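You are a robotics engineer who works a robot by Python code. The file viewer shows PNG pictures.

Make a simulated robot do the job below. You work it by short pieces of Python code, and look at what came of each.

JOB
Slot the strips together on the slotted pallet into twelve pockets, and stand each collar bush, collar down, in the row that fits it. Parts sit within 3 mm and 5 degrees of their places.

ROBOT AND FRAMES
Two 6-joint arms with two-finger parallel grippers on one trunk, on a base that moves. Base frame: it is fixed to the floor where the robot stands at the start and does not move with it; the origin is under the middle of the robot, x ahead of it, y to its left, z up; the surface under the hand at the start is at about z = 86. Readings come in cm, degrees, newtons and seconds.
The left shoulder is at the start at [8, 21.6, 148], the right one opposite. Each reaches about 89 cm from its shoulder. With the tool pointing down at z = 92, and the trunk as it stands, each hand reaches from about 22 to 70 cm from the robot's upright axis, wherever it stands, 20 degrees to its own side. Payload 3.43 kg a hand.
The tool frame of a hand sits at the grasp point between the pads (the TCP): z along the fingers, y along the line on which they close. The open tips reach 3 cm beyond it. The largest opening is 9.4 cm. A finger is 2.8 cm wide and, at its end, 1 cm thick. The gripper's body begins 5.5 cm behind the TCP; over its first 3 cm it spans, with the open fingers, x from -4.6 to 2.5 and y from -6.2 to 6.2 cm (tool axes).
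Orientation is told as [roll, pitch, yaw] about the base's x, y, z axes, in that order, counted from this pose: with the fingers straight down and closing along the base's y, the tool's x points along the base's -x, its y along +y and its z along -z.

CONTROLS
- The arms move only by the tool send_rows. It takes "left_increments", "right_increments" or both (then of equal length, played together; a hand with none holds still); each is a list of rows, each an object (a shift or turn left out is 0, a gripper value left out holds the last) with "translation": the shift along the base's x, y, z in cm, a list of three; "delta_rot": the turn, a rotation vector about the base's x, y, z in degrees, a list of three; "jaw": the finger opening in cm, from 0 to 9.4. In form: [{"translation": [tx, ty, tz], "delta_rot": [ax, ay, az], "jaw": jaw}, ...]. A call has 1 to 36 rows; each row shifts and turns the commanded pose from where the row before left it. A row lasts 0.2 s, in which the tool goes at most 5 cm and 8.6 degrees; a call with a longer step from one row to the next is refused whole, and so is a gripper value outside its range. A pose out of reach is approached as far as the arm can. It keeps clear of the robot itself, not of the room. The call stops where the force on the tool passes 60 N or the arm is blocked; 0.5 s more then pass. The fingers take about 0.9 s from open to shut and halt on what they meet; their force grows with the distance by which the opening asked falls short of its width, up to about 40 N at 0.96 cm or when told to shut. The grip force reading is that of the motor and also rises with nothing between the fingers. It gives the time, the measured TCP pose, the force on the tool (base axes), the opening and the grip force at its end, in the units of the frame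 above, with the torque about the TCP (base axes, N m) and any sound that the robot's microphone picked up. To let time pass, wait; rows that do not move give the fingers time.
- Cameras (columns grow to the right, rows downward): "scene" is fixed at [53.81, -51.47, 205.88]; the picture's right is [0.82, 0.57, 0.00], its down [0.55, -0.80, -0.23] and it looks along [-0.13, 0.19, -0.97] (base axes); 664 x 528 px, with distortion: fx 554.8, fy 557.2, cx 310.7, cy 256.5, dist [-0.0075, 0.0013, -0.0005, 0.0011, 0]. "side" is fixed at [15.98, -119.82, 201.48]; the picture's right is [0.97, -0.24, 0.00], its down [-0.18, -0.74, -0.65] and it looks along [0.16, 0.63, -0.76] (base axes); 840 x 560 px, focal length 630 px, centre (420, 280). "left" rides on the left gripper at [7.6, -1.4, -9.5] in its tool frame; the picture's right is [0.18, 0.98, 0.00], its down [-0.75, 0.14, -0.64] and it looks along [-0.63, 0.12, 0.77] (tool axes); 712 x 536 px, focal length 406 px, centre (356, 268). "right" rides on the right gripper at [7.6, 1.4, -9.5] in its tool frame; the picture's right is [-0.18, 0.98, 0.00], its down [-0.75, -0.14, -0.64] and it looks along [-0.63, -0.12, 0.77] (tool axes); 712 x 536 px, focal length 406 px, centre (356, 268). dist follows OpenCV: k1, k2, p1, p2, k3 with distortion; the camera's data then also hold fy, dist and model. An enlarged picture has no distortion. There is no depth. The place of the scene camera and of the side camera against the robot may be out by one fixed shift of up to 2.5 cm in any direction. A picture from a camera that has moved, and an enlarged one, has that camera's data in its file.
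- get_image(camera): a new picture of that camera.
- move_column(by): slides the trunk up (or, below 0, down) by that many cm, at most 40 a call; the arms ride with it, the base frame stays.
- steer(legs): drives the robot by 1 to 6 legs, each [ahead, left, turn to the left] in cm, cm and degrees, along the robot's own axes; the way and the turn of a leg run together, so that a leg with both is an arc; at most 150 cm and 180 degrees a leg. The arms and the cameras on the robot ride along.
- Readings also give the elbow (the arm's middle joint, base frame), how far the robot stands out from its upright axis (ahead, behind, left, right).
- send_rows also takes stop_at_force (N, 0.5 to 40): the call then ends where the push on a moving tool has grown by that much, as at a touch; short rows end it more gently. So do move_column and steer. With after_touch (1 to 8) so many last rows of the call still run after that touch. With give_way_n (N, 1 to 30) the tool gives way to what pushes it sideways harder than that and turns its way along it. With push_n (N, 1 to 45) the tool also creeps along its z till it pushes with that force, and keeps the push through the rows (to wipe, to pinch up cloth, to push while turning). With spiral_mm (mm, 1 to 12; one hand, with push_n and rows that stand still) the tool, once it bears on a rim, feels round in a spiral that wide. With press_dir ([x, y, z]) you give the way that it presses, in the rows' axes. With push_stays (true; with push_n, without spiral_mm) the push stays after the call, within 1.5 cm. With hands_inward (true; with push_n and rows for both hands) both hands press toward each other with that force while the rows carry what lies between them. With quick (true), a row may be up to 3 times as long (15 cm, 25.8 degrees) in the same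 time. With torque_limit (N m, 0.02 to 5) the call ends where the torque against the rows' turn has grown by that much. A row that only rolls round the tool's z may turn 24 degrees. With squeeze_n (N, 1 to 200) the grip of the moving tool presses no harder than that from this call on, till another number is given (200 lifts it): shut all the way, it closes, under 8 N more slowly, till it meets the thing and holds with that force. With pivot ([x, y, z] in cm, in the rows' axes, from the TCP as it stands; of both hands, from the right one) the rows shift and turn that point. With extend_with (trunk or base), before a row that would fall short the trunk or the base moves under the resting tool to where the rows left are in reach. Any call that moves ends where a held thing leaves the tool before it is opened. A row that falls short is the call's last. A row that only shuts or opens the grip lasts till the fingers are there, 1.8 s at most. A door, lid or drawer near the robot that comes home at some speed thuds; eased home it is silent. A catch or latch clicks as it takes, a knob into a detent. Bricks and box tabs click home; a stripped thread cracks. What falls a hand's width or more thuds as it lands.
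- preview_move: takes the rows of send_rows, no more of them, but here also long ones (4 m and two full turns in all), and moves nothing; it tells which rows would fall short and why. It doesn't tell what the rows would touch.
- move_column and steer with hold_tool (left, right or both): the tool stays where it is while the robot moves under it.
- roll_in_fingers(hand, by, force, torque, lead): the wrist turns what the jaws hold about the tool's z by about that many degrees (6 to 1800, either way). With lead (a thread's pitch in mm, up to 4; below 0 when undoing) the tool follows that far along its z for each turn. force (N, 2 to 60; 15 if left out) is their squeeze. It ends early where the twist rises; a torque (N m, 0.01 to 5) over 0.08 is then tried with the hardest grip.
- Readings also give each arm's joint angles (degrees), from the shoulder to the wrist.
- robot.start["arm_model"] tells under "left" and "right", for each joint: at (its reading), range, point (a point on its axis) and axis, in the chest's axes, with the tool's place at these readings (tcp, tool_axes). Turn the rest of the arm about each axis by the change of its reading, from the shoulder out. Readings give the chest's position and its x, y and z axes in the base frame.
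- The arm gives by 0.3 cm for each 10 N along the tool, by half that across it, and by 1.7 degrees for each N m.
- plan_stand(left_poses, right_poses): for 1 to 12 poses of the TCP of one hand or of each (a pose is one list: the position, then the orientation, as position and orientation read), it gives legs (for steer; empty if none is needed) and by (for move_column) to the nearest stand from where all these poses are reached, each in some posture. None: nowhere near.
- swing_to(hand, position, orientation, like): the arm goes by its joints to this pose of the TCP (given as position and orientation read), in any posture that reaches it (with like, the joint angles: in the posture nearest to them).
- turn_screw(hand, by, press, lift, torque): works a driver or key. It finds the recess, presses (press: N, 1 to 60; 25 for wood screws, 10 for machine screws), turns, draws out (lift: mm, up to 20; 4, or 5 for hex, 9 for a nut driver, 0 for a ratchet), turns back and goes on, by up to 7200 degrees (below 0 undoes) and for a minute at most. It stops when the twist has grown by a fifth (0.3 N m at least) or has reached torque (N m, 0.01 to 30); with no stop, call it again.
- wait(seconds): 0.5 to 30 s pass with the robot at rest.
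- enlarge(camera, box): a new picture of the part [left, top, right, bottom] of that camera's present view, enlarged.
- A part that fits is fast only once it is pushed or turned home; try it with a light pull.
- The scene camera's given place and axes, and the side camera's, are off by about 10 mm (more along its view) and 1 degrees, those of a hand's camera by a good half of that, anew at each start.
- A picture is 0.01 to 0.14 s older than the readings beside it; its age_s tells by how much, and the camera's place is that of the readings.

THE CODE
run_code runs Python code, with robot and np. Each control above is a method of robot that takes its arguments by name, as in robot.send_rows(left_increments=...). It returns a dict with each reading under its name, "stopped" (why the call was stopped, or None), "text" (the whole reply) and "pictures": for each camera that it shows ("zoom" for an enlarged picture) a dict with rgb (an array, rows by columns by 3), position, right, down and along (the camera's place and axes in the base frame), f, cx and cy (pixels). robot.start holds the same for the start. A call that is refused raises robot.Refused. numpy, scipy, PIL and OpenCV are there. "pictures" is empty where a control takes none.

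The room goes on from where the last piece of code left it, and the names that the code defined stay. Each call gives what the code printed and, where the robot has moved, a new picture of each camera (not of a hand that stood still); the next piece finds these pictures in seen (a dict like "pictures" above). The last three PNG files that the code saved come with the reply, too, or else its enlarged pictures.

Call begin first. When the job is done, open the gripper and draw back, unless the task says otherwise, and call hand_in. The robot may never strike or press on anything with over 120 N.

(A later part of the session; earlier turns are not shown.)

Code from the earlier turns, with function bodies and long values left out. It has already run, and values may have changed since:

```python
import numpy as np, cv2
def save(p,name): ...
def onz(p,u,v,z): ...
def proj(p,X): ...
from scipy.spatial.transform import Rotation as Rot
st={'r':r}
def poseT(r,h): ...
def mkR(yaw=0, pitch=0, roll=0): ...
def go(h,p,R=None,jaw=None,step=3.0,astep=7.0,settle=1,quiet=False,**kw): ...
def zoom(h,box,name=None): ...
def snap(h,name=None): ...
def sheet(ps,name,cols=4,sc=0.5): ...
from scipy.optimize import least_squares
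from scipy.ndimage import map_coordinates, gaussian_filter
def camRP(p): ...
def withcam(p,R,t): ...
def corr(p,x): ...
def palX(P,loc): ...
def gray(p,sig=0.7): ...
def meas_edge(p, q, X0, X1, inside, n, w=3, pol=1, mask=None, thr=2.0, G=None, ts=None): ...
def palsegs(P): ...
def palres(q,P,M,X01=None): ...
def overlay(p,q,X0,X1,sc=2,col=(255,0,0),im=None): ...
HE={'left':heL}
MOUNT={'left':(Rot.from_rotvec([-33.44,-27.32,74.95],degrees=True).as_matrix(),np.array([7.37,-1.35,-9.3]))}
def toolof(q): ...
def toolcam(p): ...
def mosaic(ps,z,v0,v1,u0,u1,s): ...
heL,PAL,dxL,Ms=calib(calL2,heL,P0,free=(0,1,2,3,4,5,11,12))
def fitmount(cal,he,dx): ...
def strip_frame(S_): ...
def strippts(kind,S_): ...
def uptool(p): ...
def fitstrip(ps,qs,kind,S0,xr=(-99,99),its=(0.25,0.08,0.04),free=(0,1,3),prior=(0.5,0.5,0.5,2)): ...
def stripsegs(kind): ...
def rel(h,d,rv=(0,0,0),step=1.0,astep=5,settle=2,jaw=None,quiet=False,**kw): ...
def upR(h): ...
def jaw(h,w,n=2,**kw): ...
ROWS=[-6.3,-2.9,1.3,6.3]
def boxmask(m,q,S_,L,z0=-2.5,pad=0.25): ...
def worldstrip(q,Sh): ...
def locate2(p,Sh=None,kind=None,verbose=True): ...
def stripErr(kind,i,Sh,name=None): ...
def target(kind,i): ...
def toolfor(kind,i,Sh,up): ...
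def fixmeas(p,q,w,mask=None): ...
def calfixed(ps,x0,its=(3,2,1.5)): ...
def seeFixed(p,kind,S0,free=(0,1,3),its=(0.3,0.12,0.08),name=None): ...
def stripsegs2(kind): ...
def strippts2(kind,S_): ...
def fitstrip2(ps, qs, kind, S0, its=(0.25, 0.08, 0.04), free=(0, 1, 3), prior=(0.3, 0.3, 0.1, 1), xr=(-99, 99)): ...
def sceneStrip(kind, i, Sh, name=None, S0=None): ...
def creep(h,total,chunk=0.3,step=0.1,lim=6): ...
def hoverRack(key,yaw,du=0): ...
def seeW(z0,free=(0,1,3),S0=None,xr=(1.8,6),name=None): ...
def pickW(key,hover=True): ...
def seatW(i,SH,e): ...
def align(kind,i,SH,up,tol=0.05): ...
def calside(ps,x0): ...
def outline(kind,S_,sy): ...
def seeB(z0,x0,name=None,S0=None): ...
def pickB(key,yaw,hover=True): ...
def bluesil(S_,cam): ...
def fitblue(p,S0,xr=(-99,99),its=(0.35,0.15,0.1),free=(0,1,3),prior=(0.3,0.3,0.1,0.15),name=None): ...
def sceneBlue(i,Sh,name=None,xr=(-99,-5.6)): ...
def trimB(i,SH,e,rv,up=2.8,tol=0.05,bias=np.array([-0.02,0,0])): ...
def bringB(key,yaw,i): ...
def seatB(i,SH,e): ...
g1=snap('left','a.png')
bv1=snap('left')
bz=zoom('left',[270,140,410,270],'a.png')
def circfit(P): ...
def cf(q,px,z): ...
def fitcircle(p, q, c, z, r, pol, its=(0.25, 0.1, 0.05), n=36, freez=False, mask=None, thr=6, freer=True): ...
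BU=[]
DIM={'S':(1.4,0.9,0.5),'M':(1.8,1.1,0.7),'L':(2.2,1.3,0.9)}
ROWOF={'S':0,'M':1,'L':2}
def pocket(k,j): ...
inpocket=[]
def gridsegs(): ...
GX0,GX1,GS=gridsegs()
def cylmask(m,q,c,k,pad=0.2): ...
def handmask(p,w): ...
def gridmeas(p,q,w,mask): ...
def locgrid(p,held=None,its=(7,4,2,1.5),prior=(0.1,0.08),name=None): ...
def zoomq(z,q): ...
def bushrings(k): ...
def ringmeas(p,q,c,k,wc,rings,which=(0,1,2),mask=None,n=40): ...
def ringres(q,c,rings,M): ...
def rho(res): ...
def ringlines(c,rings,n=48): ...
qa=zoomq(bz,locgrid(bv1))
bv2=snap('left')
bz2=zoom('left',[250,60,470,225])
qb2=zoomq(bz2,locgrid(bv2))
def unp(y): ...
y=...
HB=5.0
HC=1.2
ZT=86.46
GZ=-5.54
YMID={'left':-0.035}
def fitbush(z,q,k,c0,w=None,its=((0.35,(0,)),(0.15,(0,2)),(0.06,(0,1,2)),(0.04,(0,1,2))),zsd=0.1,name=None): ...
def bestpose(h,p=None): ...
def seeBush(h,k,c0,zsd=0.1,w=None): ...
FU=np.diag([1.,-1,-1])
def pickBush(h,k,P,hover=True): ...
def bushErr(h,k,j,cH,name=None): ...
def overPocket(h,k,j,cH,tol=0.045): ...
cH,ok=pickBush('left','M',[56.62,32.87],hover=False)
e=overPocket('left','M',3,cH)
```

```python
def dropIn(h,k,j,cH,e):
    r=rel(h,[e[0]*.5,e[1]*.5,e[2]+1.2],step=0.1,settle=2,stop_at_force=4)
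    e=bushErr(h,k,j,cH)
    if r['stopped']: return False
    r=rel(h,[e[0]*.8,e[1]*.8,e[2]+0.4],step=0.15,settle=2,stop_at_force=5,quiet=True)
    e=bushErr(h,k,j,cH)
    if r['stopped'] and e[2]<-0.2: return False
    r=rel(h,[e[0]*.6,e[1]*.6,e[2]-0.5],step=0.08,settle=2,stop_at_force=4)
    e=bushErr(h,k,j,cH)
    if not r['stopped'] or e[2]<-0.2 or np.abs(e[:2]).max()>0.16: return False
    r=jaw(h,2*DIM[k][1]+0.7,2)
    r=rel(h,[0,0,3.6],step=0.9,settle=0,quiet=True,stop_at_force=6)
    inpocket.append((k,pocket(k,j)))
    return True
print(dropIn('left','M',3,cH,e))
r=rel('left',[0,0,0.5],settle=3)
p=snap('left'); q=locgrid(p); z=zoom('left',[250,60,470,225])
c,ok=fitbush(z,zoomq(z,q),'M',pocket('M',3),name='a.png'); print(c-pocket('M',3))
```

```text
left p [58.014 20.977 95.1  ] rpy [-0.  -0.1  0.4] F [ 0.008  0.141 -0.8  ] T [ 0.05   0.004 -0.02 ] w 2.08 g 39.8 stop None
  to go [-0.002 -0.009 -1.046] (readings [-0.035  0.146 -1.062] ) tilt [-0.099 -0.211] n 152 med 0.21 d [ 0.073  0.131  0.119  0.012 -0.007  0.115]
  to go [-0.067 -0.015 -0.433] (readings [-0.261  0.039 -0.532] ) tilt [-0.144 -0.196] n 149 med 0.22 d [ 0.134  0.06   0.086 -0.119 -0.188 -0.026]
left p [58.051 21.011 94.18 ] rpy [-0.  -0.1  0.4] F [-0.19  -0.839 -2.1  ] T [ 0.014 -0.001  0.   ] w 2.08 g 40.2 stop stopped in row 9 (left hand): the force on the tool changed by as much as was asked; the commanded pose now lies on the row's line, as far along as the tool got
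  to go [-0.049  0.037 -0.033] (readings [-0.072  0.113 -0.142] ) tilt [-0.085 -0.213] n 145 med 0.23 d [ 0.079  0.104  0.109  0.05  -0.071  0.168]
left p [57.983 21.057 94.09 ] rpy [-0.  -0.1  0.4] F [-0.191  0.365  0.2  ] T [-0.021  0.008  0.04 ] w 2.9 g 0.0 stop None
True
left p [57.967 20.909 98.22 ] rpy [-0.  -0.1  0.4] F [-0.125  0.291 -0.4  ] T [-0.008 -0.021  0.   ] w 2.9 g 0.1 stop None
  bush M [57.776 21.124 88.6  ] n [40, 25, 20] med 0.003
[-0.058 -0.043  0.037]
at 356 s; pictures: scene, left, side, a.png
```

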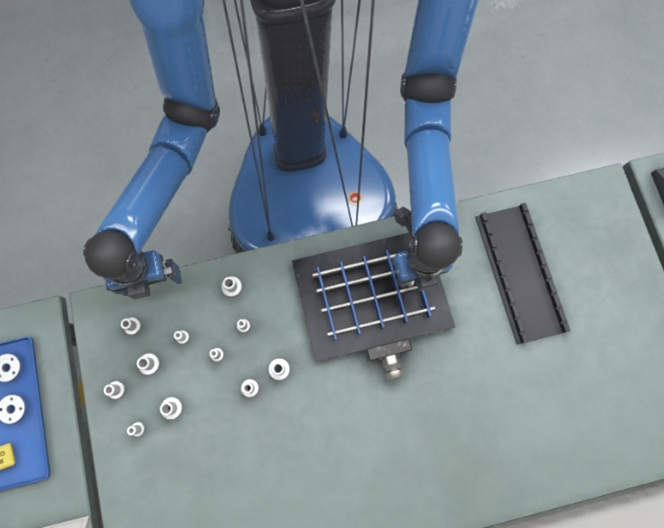

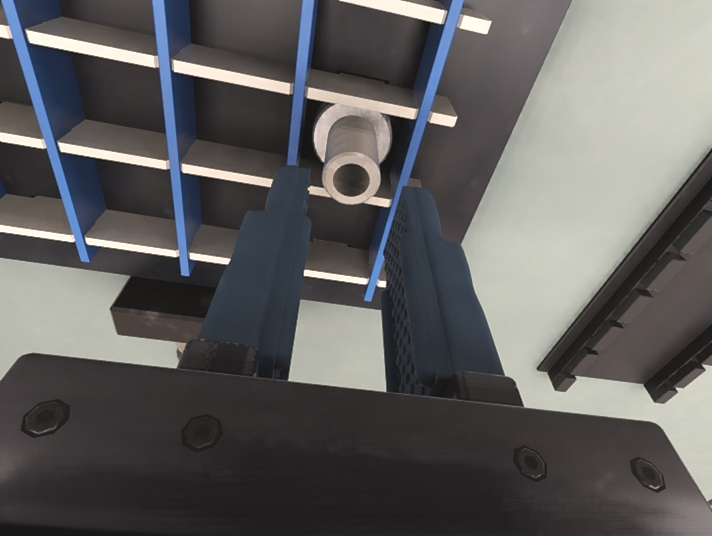

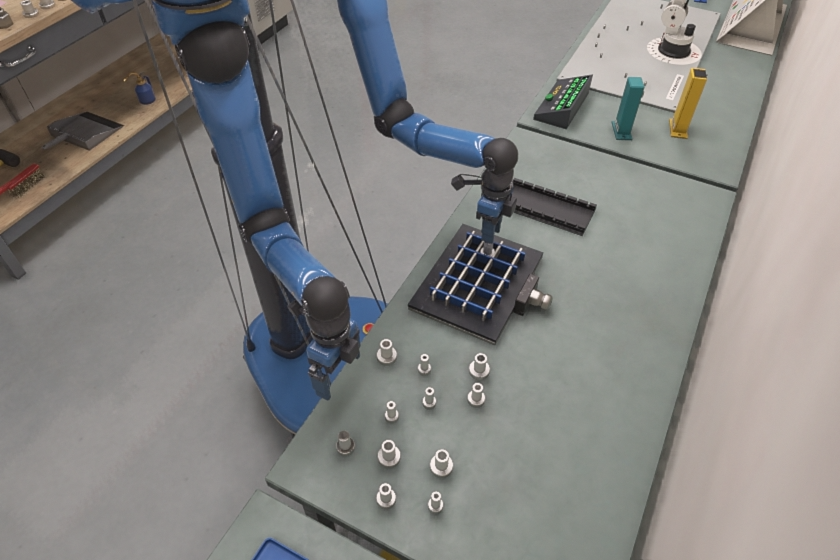

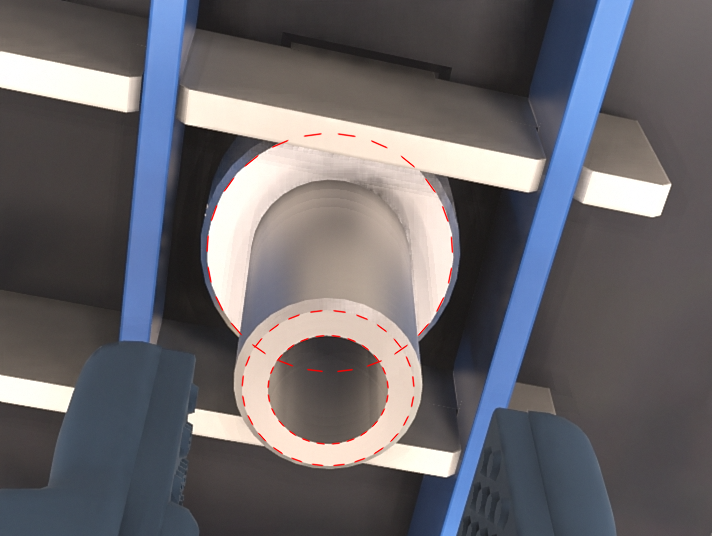

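```python
r=go('left',[60,22,100.5],mkR(0),quiet=True,settle=0)
r=go('left',[60,58,101],mkR(0),jaw=6,settle=1)
calR=[]
posesR=[([53,8,100],0),([55,13,101],0),([58,16,98],0),([55,7,97.5],0),([53,19,98],0),([56,10,100],45),([58,7,100],90),([54,9,98],90),([62,12,98],80),([57,13,99],20),([55,17,100],-45),([58,21,100],-90),([54,19,98],-90),([61,18,98],-75),([56,12,100],0)]
for i,(pp,a_) in enumerate(posesR):
    r=go('right',pp,mkR(a_),jaw=3.2 if i==0 else None,settle=3,quiet=(i>0))
    if r['stopped']: break
    calR.append(snap('right'))
sheet(calR,'a.png')
```

```text
left p [ 60.193  57.916 100.96 ] rpy [0.  0.2 0. ] F [-0.358  1.154  0.8  ] T [ 0.042 -0.017 -0.01 ] w 6.0 g 0.1 stop None
right p [52.989  8.157 99.91 ] rpy [ 0.  -0.1 -0.1] F [-0.756  0.398 -0.5  ] T [-0.001 -0.014 -0.01 ] w 3.2 g 0.0 stop None
at 388 s; pictures: scene, right, left, side, a.png
```

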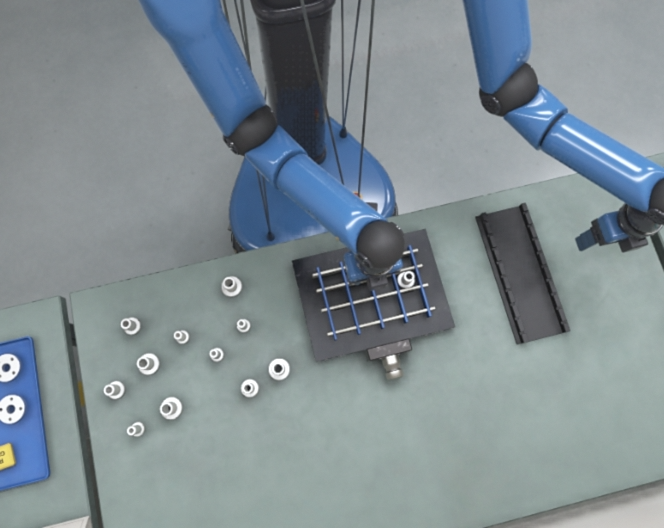

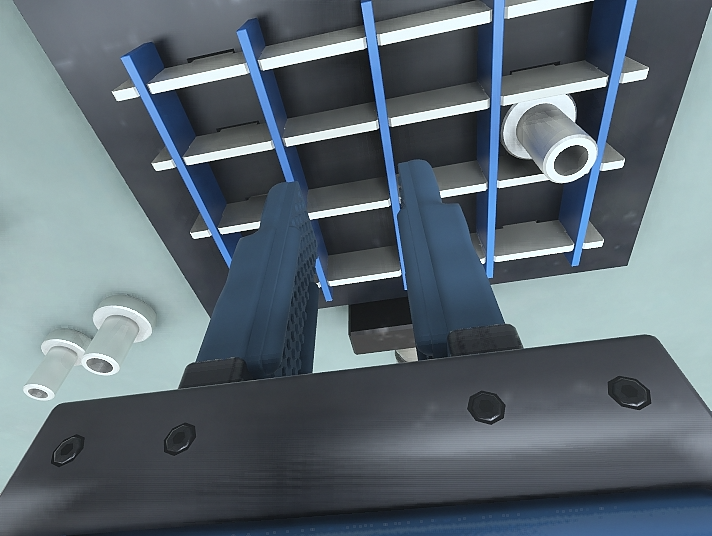

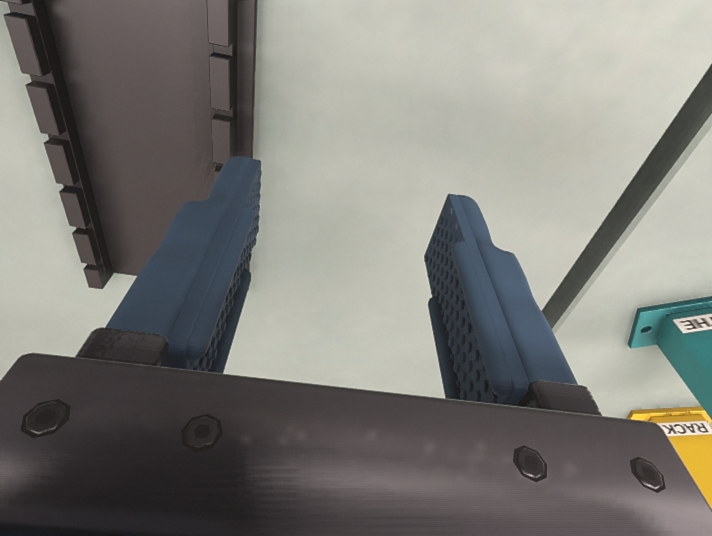

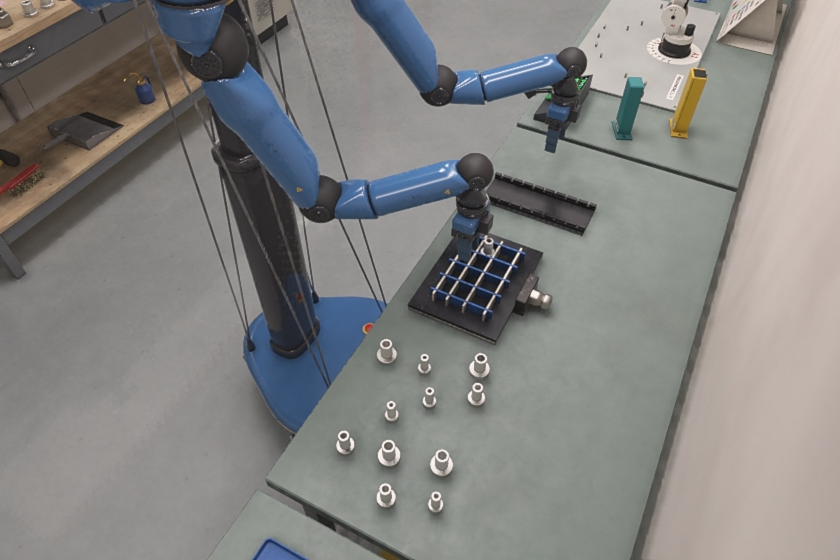

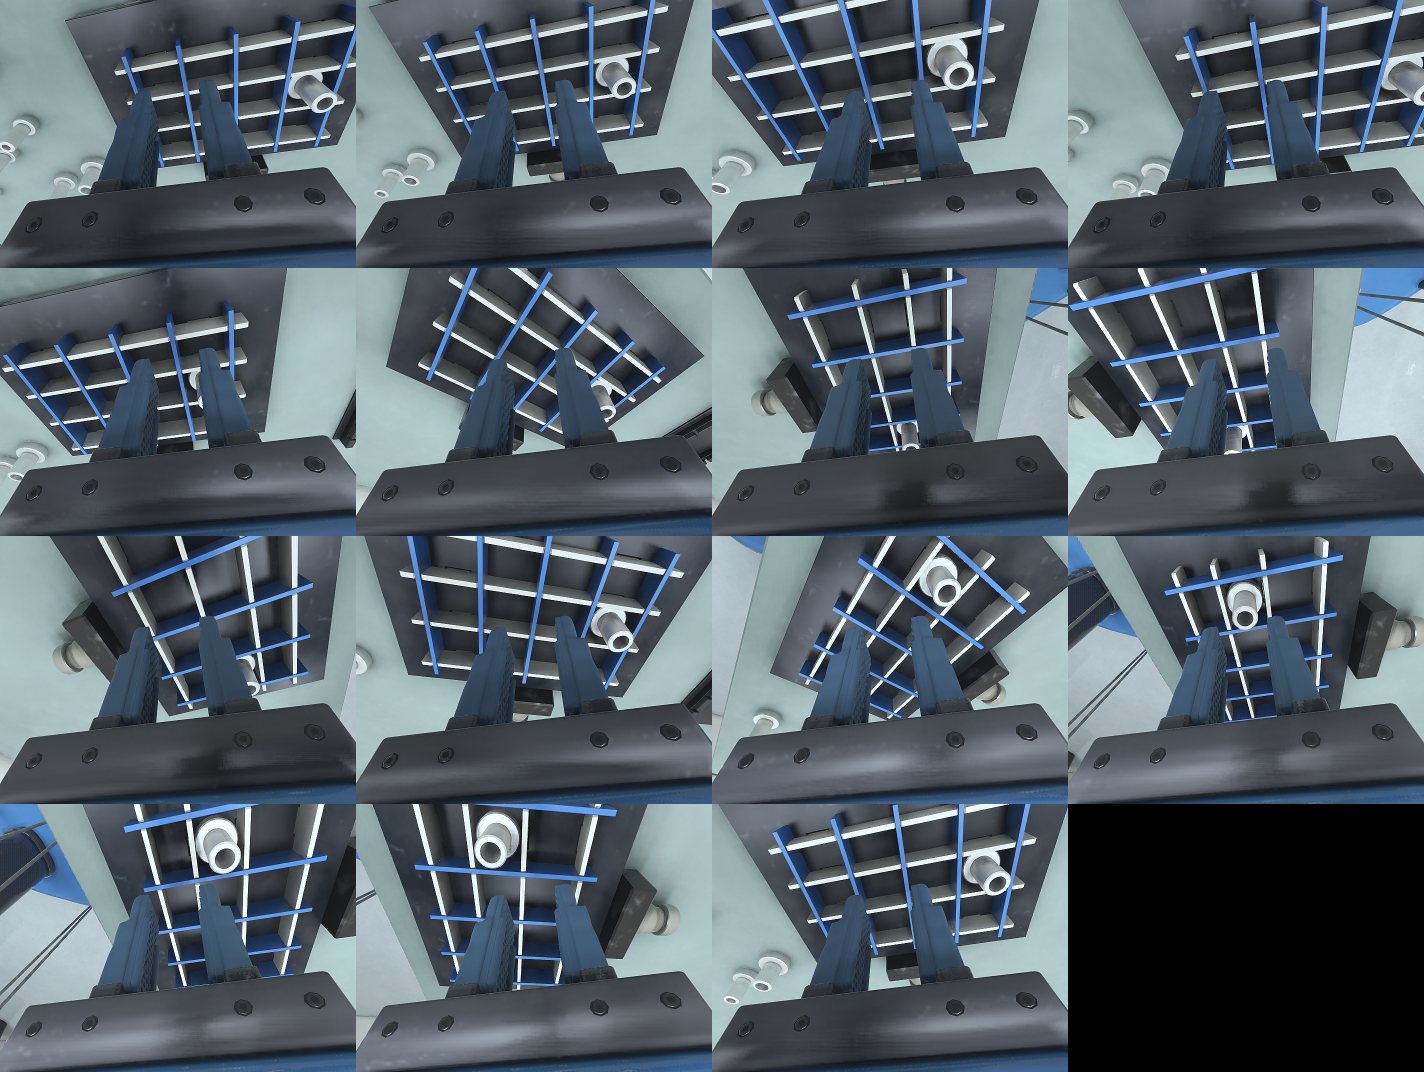

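```python
p=calR[14]
pts=[((125,58),[-7.7,-10,2.5]),((242,33),[-7.7,-5,2.5]),((330,300),[7.7,-5,2.5]),((490,277),[7.7,5,2.5]),((576,265),[7.7,10,2.5]),((628,266),[PAL[4],PAL[5],0]),((571,160),[-0.86,7.46,5])]
s=least_squares(lambda x:np.r_[(proj(corr(p,x),palX(PAL,[l for _,l in pts]))-np.array([u for u,_ in pts])-0.5).ravel(),x[:3]/.6,x[3:]/.6],np.zeros(6)); print(s.x,s.fun[:14])
HE['right']=s.x.copy(); MOUNT['right']=fitmount(calR,HE['right'],np.zeros((15,6)))
for rep in range(2):
    qs=[locgrid(p,prior=(0.5,0.3)) for p in calR]
    print([(q['n'],round(q['med'],2)) for q in qs])
    D=np.array([q['d'] for q in qs]); print(D.mean(0),D.std(0))
    HE['right']=HE['right']+D.mean(0); MOUNT['right']=fitmount(calR,HE['right'],D-D.mean(0))
print(HE['right'],MOUNT['right'][1]); print(D-D.mean(0))
print(np.array([toolof(q)[0]-p['tcp'][0] for p,q in zip(calR,qs)]))
q=locgrid(calR[14],name='a.png')
zf=zoom('right',[250,140,470,305],'b.png')
```

```text
[-0.578  0.5    0.244 -0.183  0.151 -0.079] [ 0.567  0.353 -0.491 -1.338  0.714  0.729  0.322  0.339 -0.224 -0.184  0.27  -0.129 -0.784  0.575]
[0.081 0.101 0.084]
[(243, np.float64(0.16)), (258, np.float64(0.15)), (234, np.float64(0.11)), (219, np.float64(0.16)), (222, np.float64(0.15)), (246, np.float64(0.17)), (173, np.float64(0.13)), (207, np.float64(0.13)), (218, np.float64(0.19)), (244, np.float64(0.14)), (219, np.float64(0.14)), (171, np.float64(0.14)), (216, np.float64(0.13)), (195, np.float64(0.18)), (246, np.float64(0.12))]
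[ 0.071  0.097 -0.22   0.12   0.09   0.032] [0.078 0.098 0.068 0.089 0.067 0.06 ]
[0.1   0.059 0.068]
[(247, np.float64(0.16)), (253, np.float64(0.15)), (234, np.float64(0.1)), (224, np.float64(0.17)), (218, np.float64(0.15)), (246, np.float64(0.17)), (179, np.float64(0.14)), (185, np.float64(0.13)), (222, np.float64(0.19)), (247, np.float64(0.14)), (215, np.float64(0.14)), (176, np.float64(0.14)), (203, np.float64(0.12)), (199, np.float64(0.17)), (245, np.float64(0.12))]
[ 0.007 -0.004 -0.001  0.001  0.003 -0.001] [0.081 0.096 0.069 0.088 0.067 0.06 ]
[0.101 0.057 0.068]
[-0.5    0.593  0.023 -0.063  0.244 -0.048] [ 7.514  1.327 -9.58 ]
[[-0.065  0.013  0.11   0.075 -0.046  0.065]
 [ 0.021  0.096 -0.007  0.033 -0.053  0.006]
 [-0.048  0.111  0.147 -0.016  0.022  0.041]
 [-0.165 -0.087  0.013  0.165  0.049 -0.007]
 [-0.003 -0.05   0.063  0.046 -0.025  0.079]
 [-0.115 -0.103  0.026 -0.011 -0.031 -0.011]
 [ 0.068 -0.004 -0.061 -0.162  0.034  0.05 ]
 [ 0.077  0.034 -0.04  -0.022  0.095 -0.056]
 [ 0.113  0.123 -0.007 -0.157  0.129  0.026]
 [-0.101  0.049 -0.016 -0.05   0.084 -0.031]
 [ 0.026  0.128  0.012  0.064 -0.133  0.024]
 [ 0.098 -0.101 -0.038  0.068 -0.011 -0.015]
 [ 0.072 -0.11  -0.069  0.001 -0.076 -0.18 ]
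 [ 0.032 -0.182 -0.141  0.074 -0.02  -0.016]
 [-0.011  0.081  0.008 -0.108 -0.019  0.025]]
[[-0.003 -0.02   0.047]
 [-0.006 -0.028  0.033]
 [ 0.045  0.157  0.024]
 [ 0.084  0.064  0.069]
 [-0.045  0.068  0.042]
 [ 0.04   0.003  0.005]
 [ 0.017  0.089 -0.021]
 [ 0.083  0.096  0.069]
 [ 0.063  0.196 -0.075]
 [ 0.086 -0.058 -0.107]
 [-0.112  0.203 -0.105]
 [-0.095  0.133  0.072]
 [ 0.001  0.076  0.037]
 [-0.069  0.119  0.007]
 [ 0.006  0.062 -0.097]]
at 388 s; pictures: a.png, b.png
```

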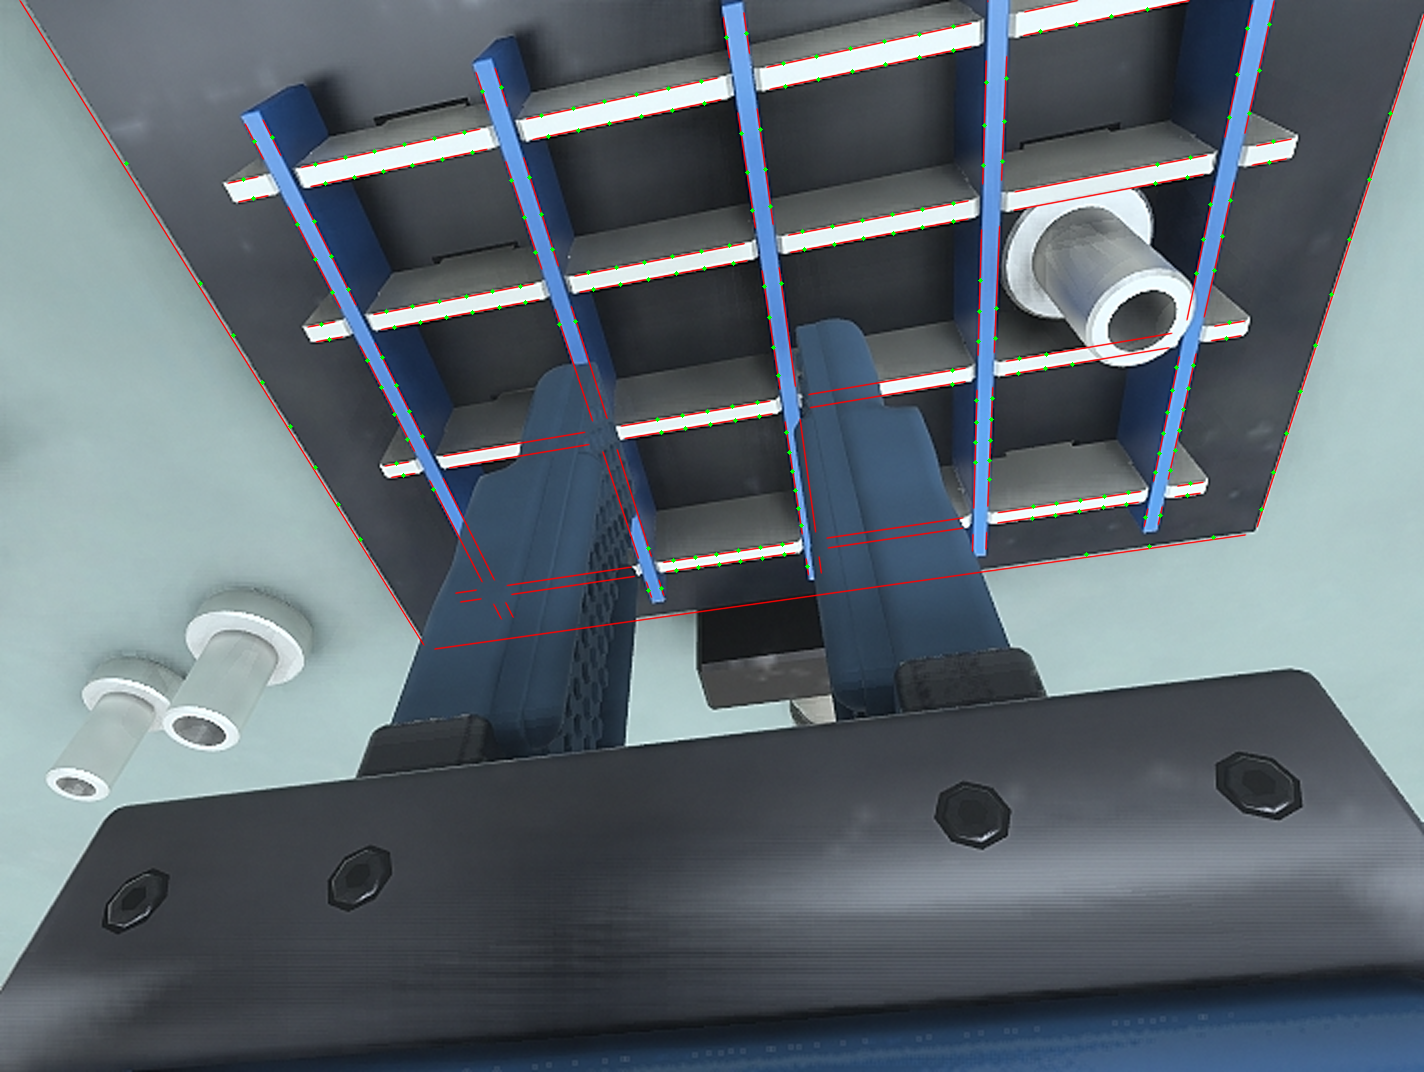

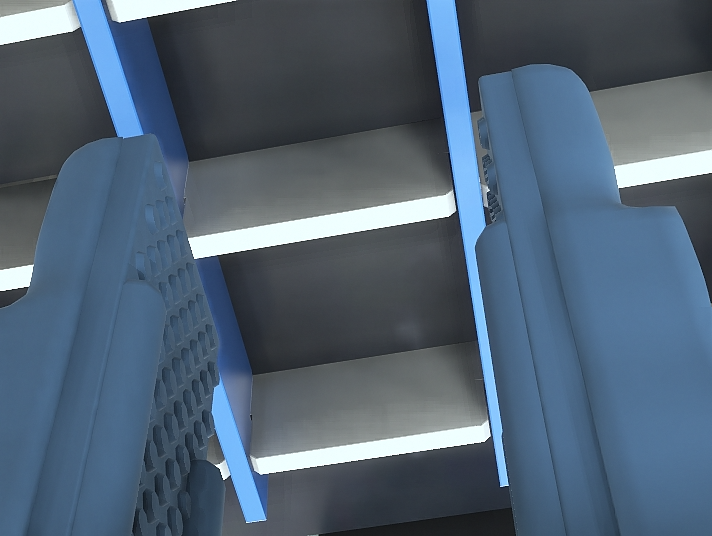

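```python
zt=toolcam(zf)
for z_ in (2.4,2.64,2.9):
    a_,b_=onz(zt,120.5,138,z_),onz(zt,511.5,70,z_); print(z_,a_,b_,np.linalg.norm(a_-b_),(a_+b_)/2)
```

```text
2.4 [ 1.508 -1.953  2.4  ] [1.528 2.022 2.4  ] 3.9747987536172165 [1.518 0.035 2.4  ]
2.64 [ 1.388 -2.019  2.64 ] [1.408 2.036 2.64 ] 4.054429333133186 [1.398 0.009 2.64 ]
2.9 [ 1.258 -2.09   2.9  ] [1.278 2.051 2.9  ] 4.140695794275485 [ 1.268 -0.019  2.9  ]
at 388 s; pictures: none, as the robot has not moved
```

```python
zt=toolcam(bz2); a_,b_=onz(zt,123.5,338,2.64),onz(zt,565.5,417,2.64); print(a_,b_,np.linalg.norm(a_-b_)-3.64)
YMID['right']=0.0; GZ=-5.7
for i,b_ in enumerate(BU): print(i,b_)
cH,ok=pickBush('right','L',BU[6][1]); assert ok
e=overPocket('right','L',3,cH)
```

```text
[ 1.332 -2.203  2.64 ] [1.338 2.303 2.64 ] 0.8662102313176345
0 ('L', array([ 50.151, -15.083]))
1 ('S', array([ 58.931, -14.27 ]))
2 ('S', array([ 58.292, -27.284]))
3 ('M', array([ 53.579, -37.232]))
4 ('S', array([ 63.542, -20.91 ]))
5 ('L', array([ 62.148, -35.091]))
6 ('L', array([69.386, -8.922]))
7 ('M', array([ 71.725, -15.647]))
8 ('M', array([ 65.779, -42.552]))
9 ('L', array([ 71.934, -32.063]))
10 ('S', array([ 74.431, -39.445]))
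right p [69.272 -8.69  95.16 ] rpy [ 0.1 -0.1  0. ] F [-0.058  0.216 -0.2  ] T [-0.012  0.043 -0.02 ] w 4.0 g 0.0 stop None
  bush L [ 0.04   0.372 -8.706] n [40, 16, 24] med 0.004
right p [69.454 -9.09  91.96 ] rpy [ 0.1 -0.1  0. ] F [-0.456 -0.54   0.   ] T [-0.002 -0.028  0.   ] w 4.0 g 0.1 stop None
  bush L [ 0.146  0.008 -5.595] n [40, 27, 13] med 0.003
right p [69.458 -9.14  92.   ] rpy [-0.3  0.  -0. ] F [-0.257 -0.764  2.9  ] T [-0.028  0.002 -0.01 ] w 2.47 g 40.1 stop None
right p [ 69.442  -9.061 100.51 ] rpy [-0.2  0.   0. ] F [ 0.125 -0.291 -1.9  ] T [-0.022 -0.02   0.01 ] w 2.47 g 40.1 stop None
  bush L [ 0.152 -0.023 -5.626] n [31, 17, 10] med 0.006
right p [62.551 21.297 98.19 ] rpy [ 0.2 -0.   0.3] F [ 0.234 -0.863 -3.6  ] T [-0.022 -0.006  0.   ] w 2.47 g 40.2 stop None
  to go [ 0.052 -0.152 -3.982] (readings [ 0.034 -0.139 -4.001] ) tilt [-0.147 -0.172] n 162 med 0.15 d [ 0.063  0.069  0.013 -0.026 -0.041 -0.037]
  to go [-0.118 -0.104 -2.877] (readings [-0.065 -0.013 -2.811] ) tilt [-0.148 -0.165] n 148 med 0.14 d [ 0.008  0.081  0.007 -0.011  0.103  0.026]
  to go [ 0.004 -0.016 -2.863] (readings [ 0.015  0.018 -2.861] ) tilt [-0.12  -0.187] n 151 med 0.15 d [ 0.054  0.071  0.053  0.106 -0.015 -0.06 ]
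at 403 s; pictures: scene, right, side, b.png, a.png
```

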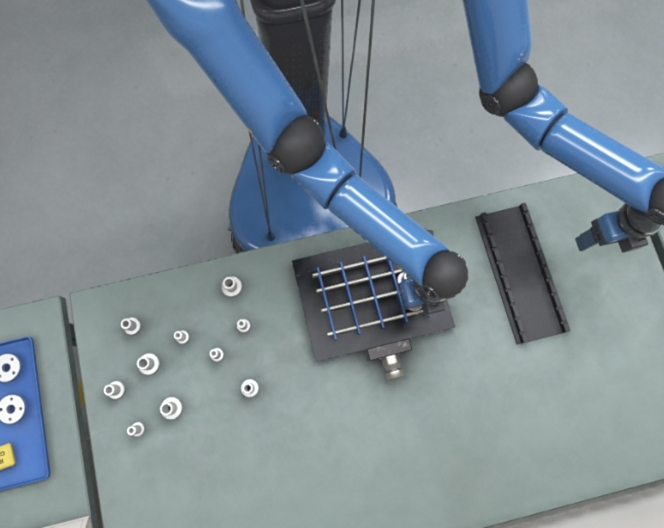

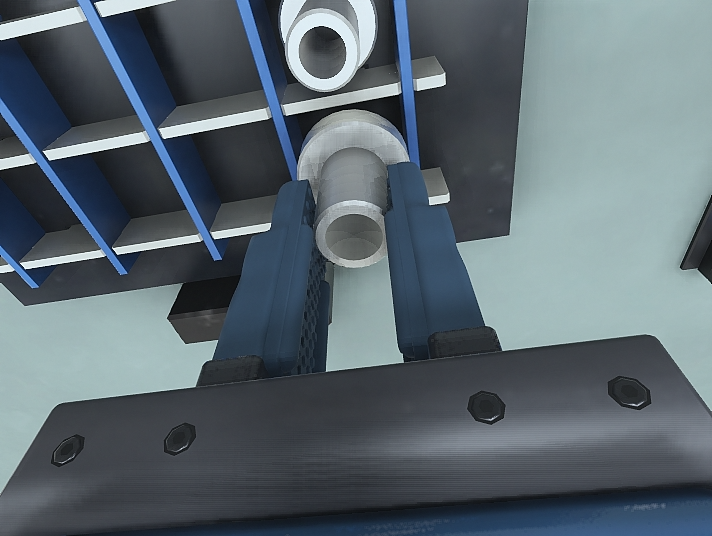

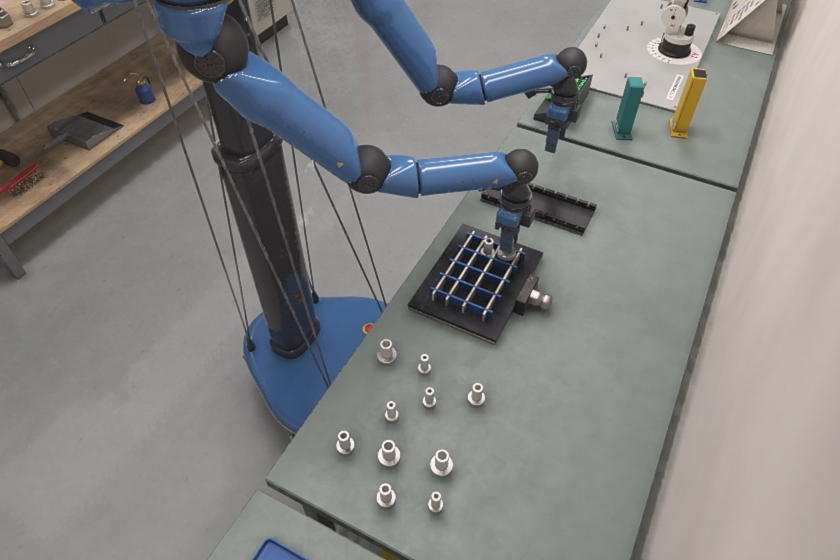

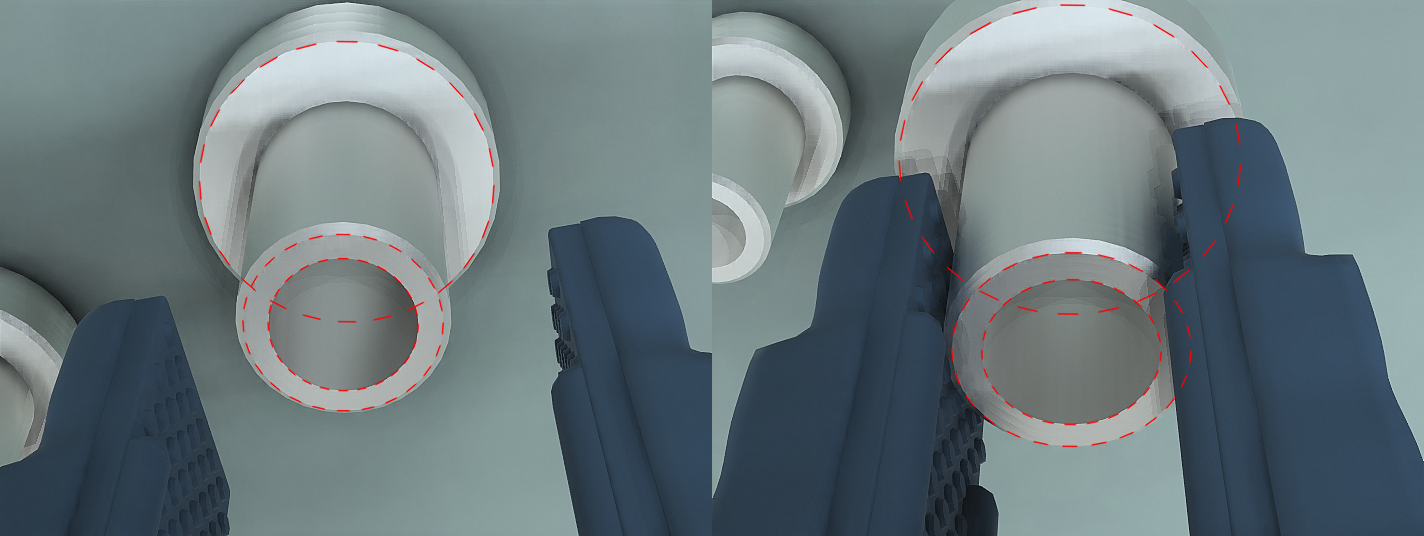

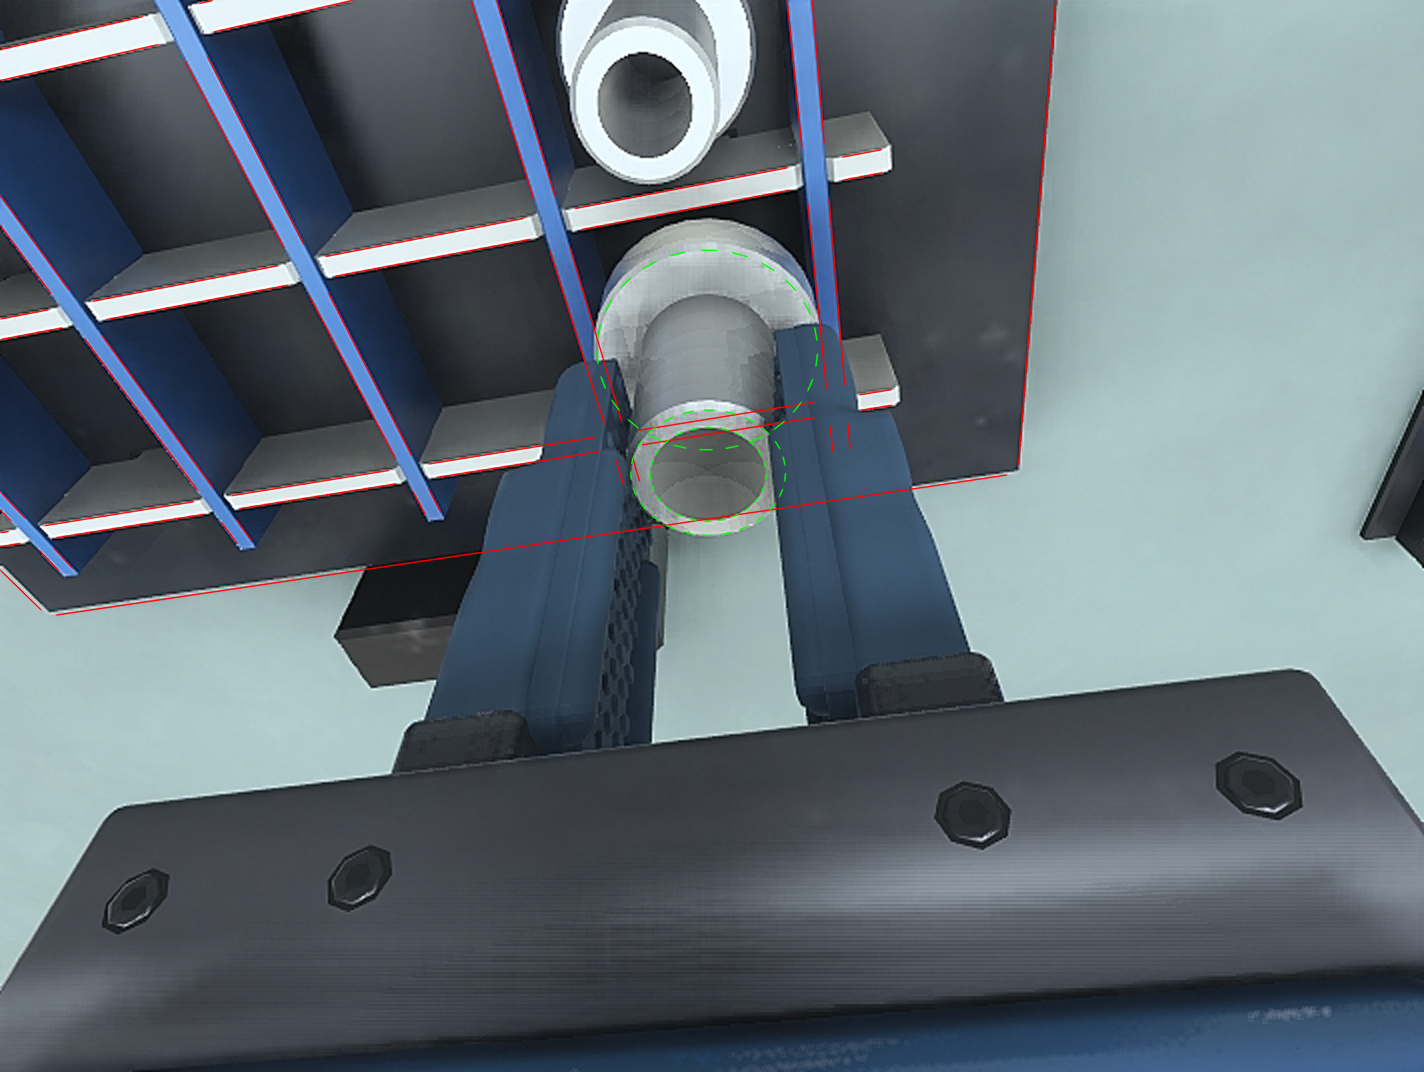

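```python
def checkIn(h,k,j,name=None):
    r=rel(h,[0,0,0.5],settle=3,quiet=True)
    p=snap(h); q=locgrid(p); px=proj(q,pocket(k,j)+[0,0,3.3])[0]
    z=zoom(h,[px[0]-110,px[1]-82,px[0]+110,px[1]+82])
    c,ok=fitbush(z,zoomq(z,q),k,pocket(k,j),name=name); print('  >>> stands off by',c-pocket(k,j),ok)
    return c-pocket(k,j)
ok=dropIn('right','L',3,cH,e); print(ok)
if ok: checkIn('right','L',3,'a.png')
```

```text
right p [62.607 21.159 95.57 ] rpy [ 0.2 -0.   0.3] F [-0.05   0.357 -2.5  ] T [ 0.02  -0.022  0.01 ] w 2.47 g 40.0 stop None
  to go [ 0.012 -0.048 -1.289] (readings [-0.021 -0.001 -1.381] ) tilt [-0.075 -0.158] n 133 med 0.15 d [ 0.093  0.037 -0.012 -0.106  0.005 -0.021]
  to go [-0.03   0.033 -0.418] (readings [-0.033  0.283 -0.461] ) tilt [-0.009 -0.168] n 126 med 0.12 d [ 0.005  0.08   0.018  0.019 -0.019  0.029]
right p [62.603 21.102 94.37 ] rpy [ 0.2 -0.   0.3] F [ 0.   0.  -1.4] T [-0.017 -0.042  0.   ] w 2.47 g 39.9 stop stopped in row 6 (right hand): the force on the tool changed by as much as was asked; the commanded pose now lies on the row's line, as far along as the tool got
  to go [ 0.027  0.019 -0.125] (readings [-0.018  0.056 -0.181] ) tilt [-0.026 -0.116] n 126 med 0.15 d [ 0.125  0.106  0.077 -0.022  0.005 -0.034]
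right p [62.574 21.09  94.34 ] rpy [ 0.2 -0.   0.3] F [ 0.216  0.058 -0.7  ] T [-0.022 -0.02   0.03 ] w 3.29 g 0.1 stop None
True
  bush L [62.449 21.186 88.597] n [40, 36, 22] med 0.002
  >>> stands off by [ 0.016 -0.013  0.034] True
at 415 s; pictures: scene, right, side, a.png
```

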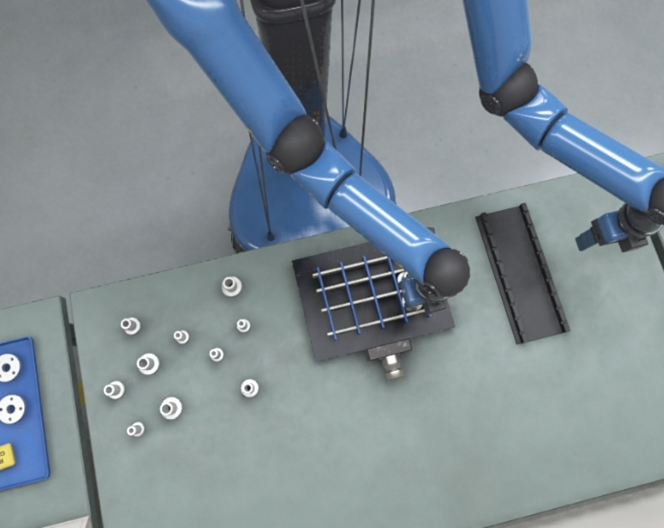

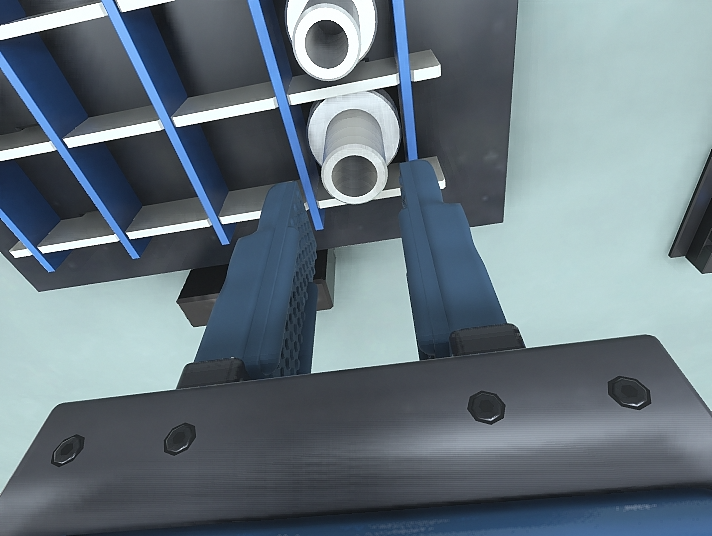

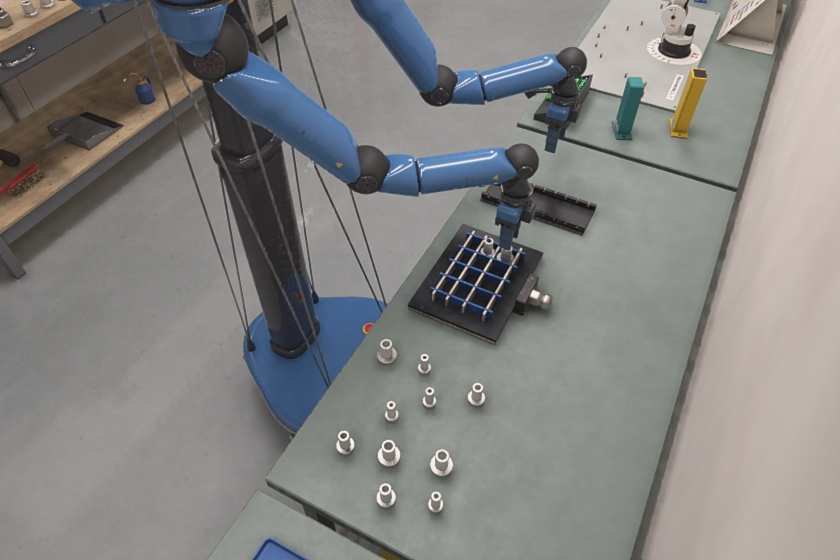

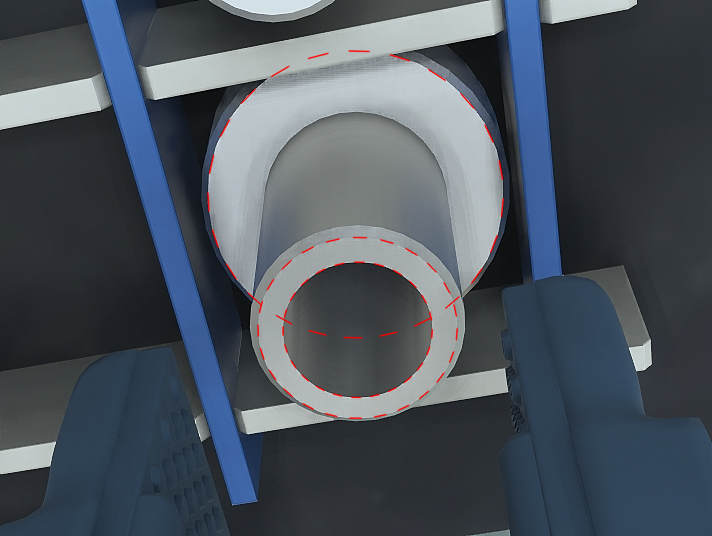

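```python
results={}
def doBush(i,j):
    k,P=BU[i]; print('=== bush',i,k,'to column',j)
    cH,ok=pickBush('right',k,P); st['cH']=cH; assert ok
    e=overPocket('right',k,j,cH); st['e']=e
    assert abs(e[0])<0.07 and abs(e[1])<0.08
    assert dropIn('right',k,j,cH,e)
    results[(k,j)]=checkIn('right',k,j,'c.png')
doBush(1,3)
```

```text
=== bush 1 S to column 3
right p [ 59.026 -14.403  95.17 ] rpy [-0.3  0.  -0.1] F [-0.531 -0.607 -0.2  ] T [-0.022 -0.006 -0.01 ] w 3.18 g 0.0 stop None
  bush S [ 0.224  0.039 -8.783] n [40, 19, 14] med 0.006
right p [ 58.832 -14.094  92.3  ] rpy [-0.3  0.1 -0.1] F [-0.432 -0.117  0.   ] T [-0.014  0.001 -0.03 ] w 3.18 g 0.0 stop None
  bush S [ 0.018  0.28  -5.839] n [40, 25, 9] med 0.004
right p [ 58.757 -14.402  92.18 ] rpy [-0.3  0.1 -0.1] F [-0.573 -0.109  0.2  ] T [-0.007  0.007  0.01 ] w 3.18 g 0.2 stop None
  bush S [-0.035 -0.054 -5.687] n [40, 23, 8] med 0.003
right p [ 58.779 -14.396  92.15 ] rpy [-0.3  0.1 -0.1] F [-0.698  0.182 -0.4  ] T [ 0.033 -0.037  0.   ] w 1.71 g 39.9 stop None
right p [ 58.884 -14.423 100.43 ] rpy [-0.3  0.1 -0.1] F [ 0.648  0.175 -0.3  ] T [0.022 0.02  0.01 ] w 1.71 g 40.2 stop None
  bush S [-0.037 -0.016 -5.687] n [30, 17, 0] med 0.001
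right p [53.933 21.213 97.97 ] rpy [-0.1 -0.2  0.4] F [-0.107 -0.631 -0.9  ] T [-0.023 -0.034  0.01 ] w 1.71 g 39.9 stop None
  to go [-0.051 -0.09  -3.69 ] (readings [ 0.044 -0.08  -3.72 ] ) tilt [-0.131  0.06 ] n 219 med 0.15 d [-0.001  0.031 -0.01   0.001  0.002  0.071]
  to go [-0.031 -0.018 -2.751] (readings [-0.005  0.064 -2.79 ] ) tilt [-0.121  0.046] n 204 med 0.15 d [ 0.057 -0.009  0.026 -0.083 -0.003  0.18 ]
right p [54.024 21.066 95.31 ] rpy [-0.1 -0.2  0.4] F [-0.815  0.614 -1.8  ] T [0.016 0.027 0.02 ] w 1.71 g 39.7 stop None
  to go [ 0.005  0.014 -1.061] (readings [-0.047  0.067 -1.06 ] ) tilt [0.006 0.055] n 168 med 0.16 d [ 0.126  0.061  0.028 -0.115 -0.087 -0.032]
  to go [ 0.055  0.086 -0.398] (readings [ 0.099  0.023 -0.36 ] ) tilt [-0.093 -0.002] n 151 med 0.17 d [ 0.176 -0.008  0.129 -0.004 -0.043  0.027]
right p [54.071 21.134 94.35 ] rpy [-0.1 -0.2  0.4] F [-0.772  0.115 -0.5  ] T [0.015 0.013 0.04 ] w 1.71 g 40.0 stop stopped in row 9 (right hand): the force on the tool changed by as much as was asked; the commanded pose now lies on the row's line, as far along as the tool got
  to go [-0.011  0.001 -0.062] (readings [-0.093 -0.001 -0.1  ] ) tilt [-0.008  0.022] n 145 med 0.16 d [-0.005 -0.038  0.087  0.03   0.028  0.067]
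right p [54.063 21.127 94.33 ] rpy [-0.1 -0.2  0.4] F [-0.274  0.157  0.   ] T [ 0.007 -0.007 -0.02 ] w 2.46 g 0.1 stop None
  bush S [54.05  21.145 88.584] n [40, 33, 20] med 0.002
  >>> stands off by [0.016 0.005 0.02 ] True
at 443 s; pictures: scene, right, side, b.png, a.png, c.png
```

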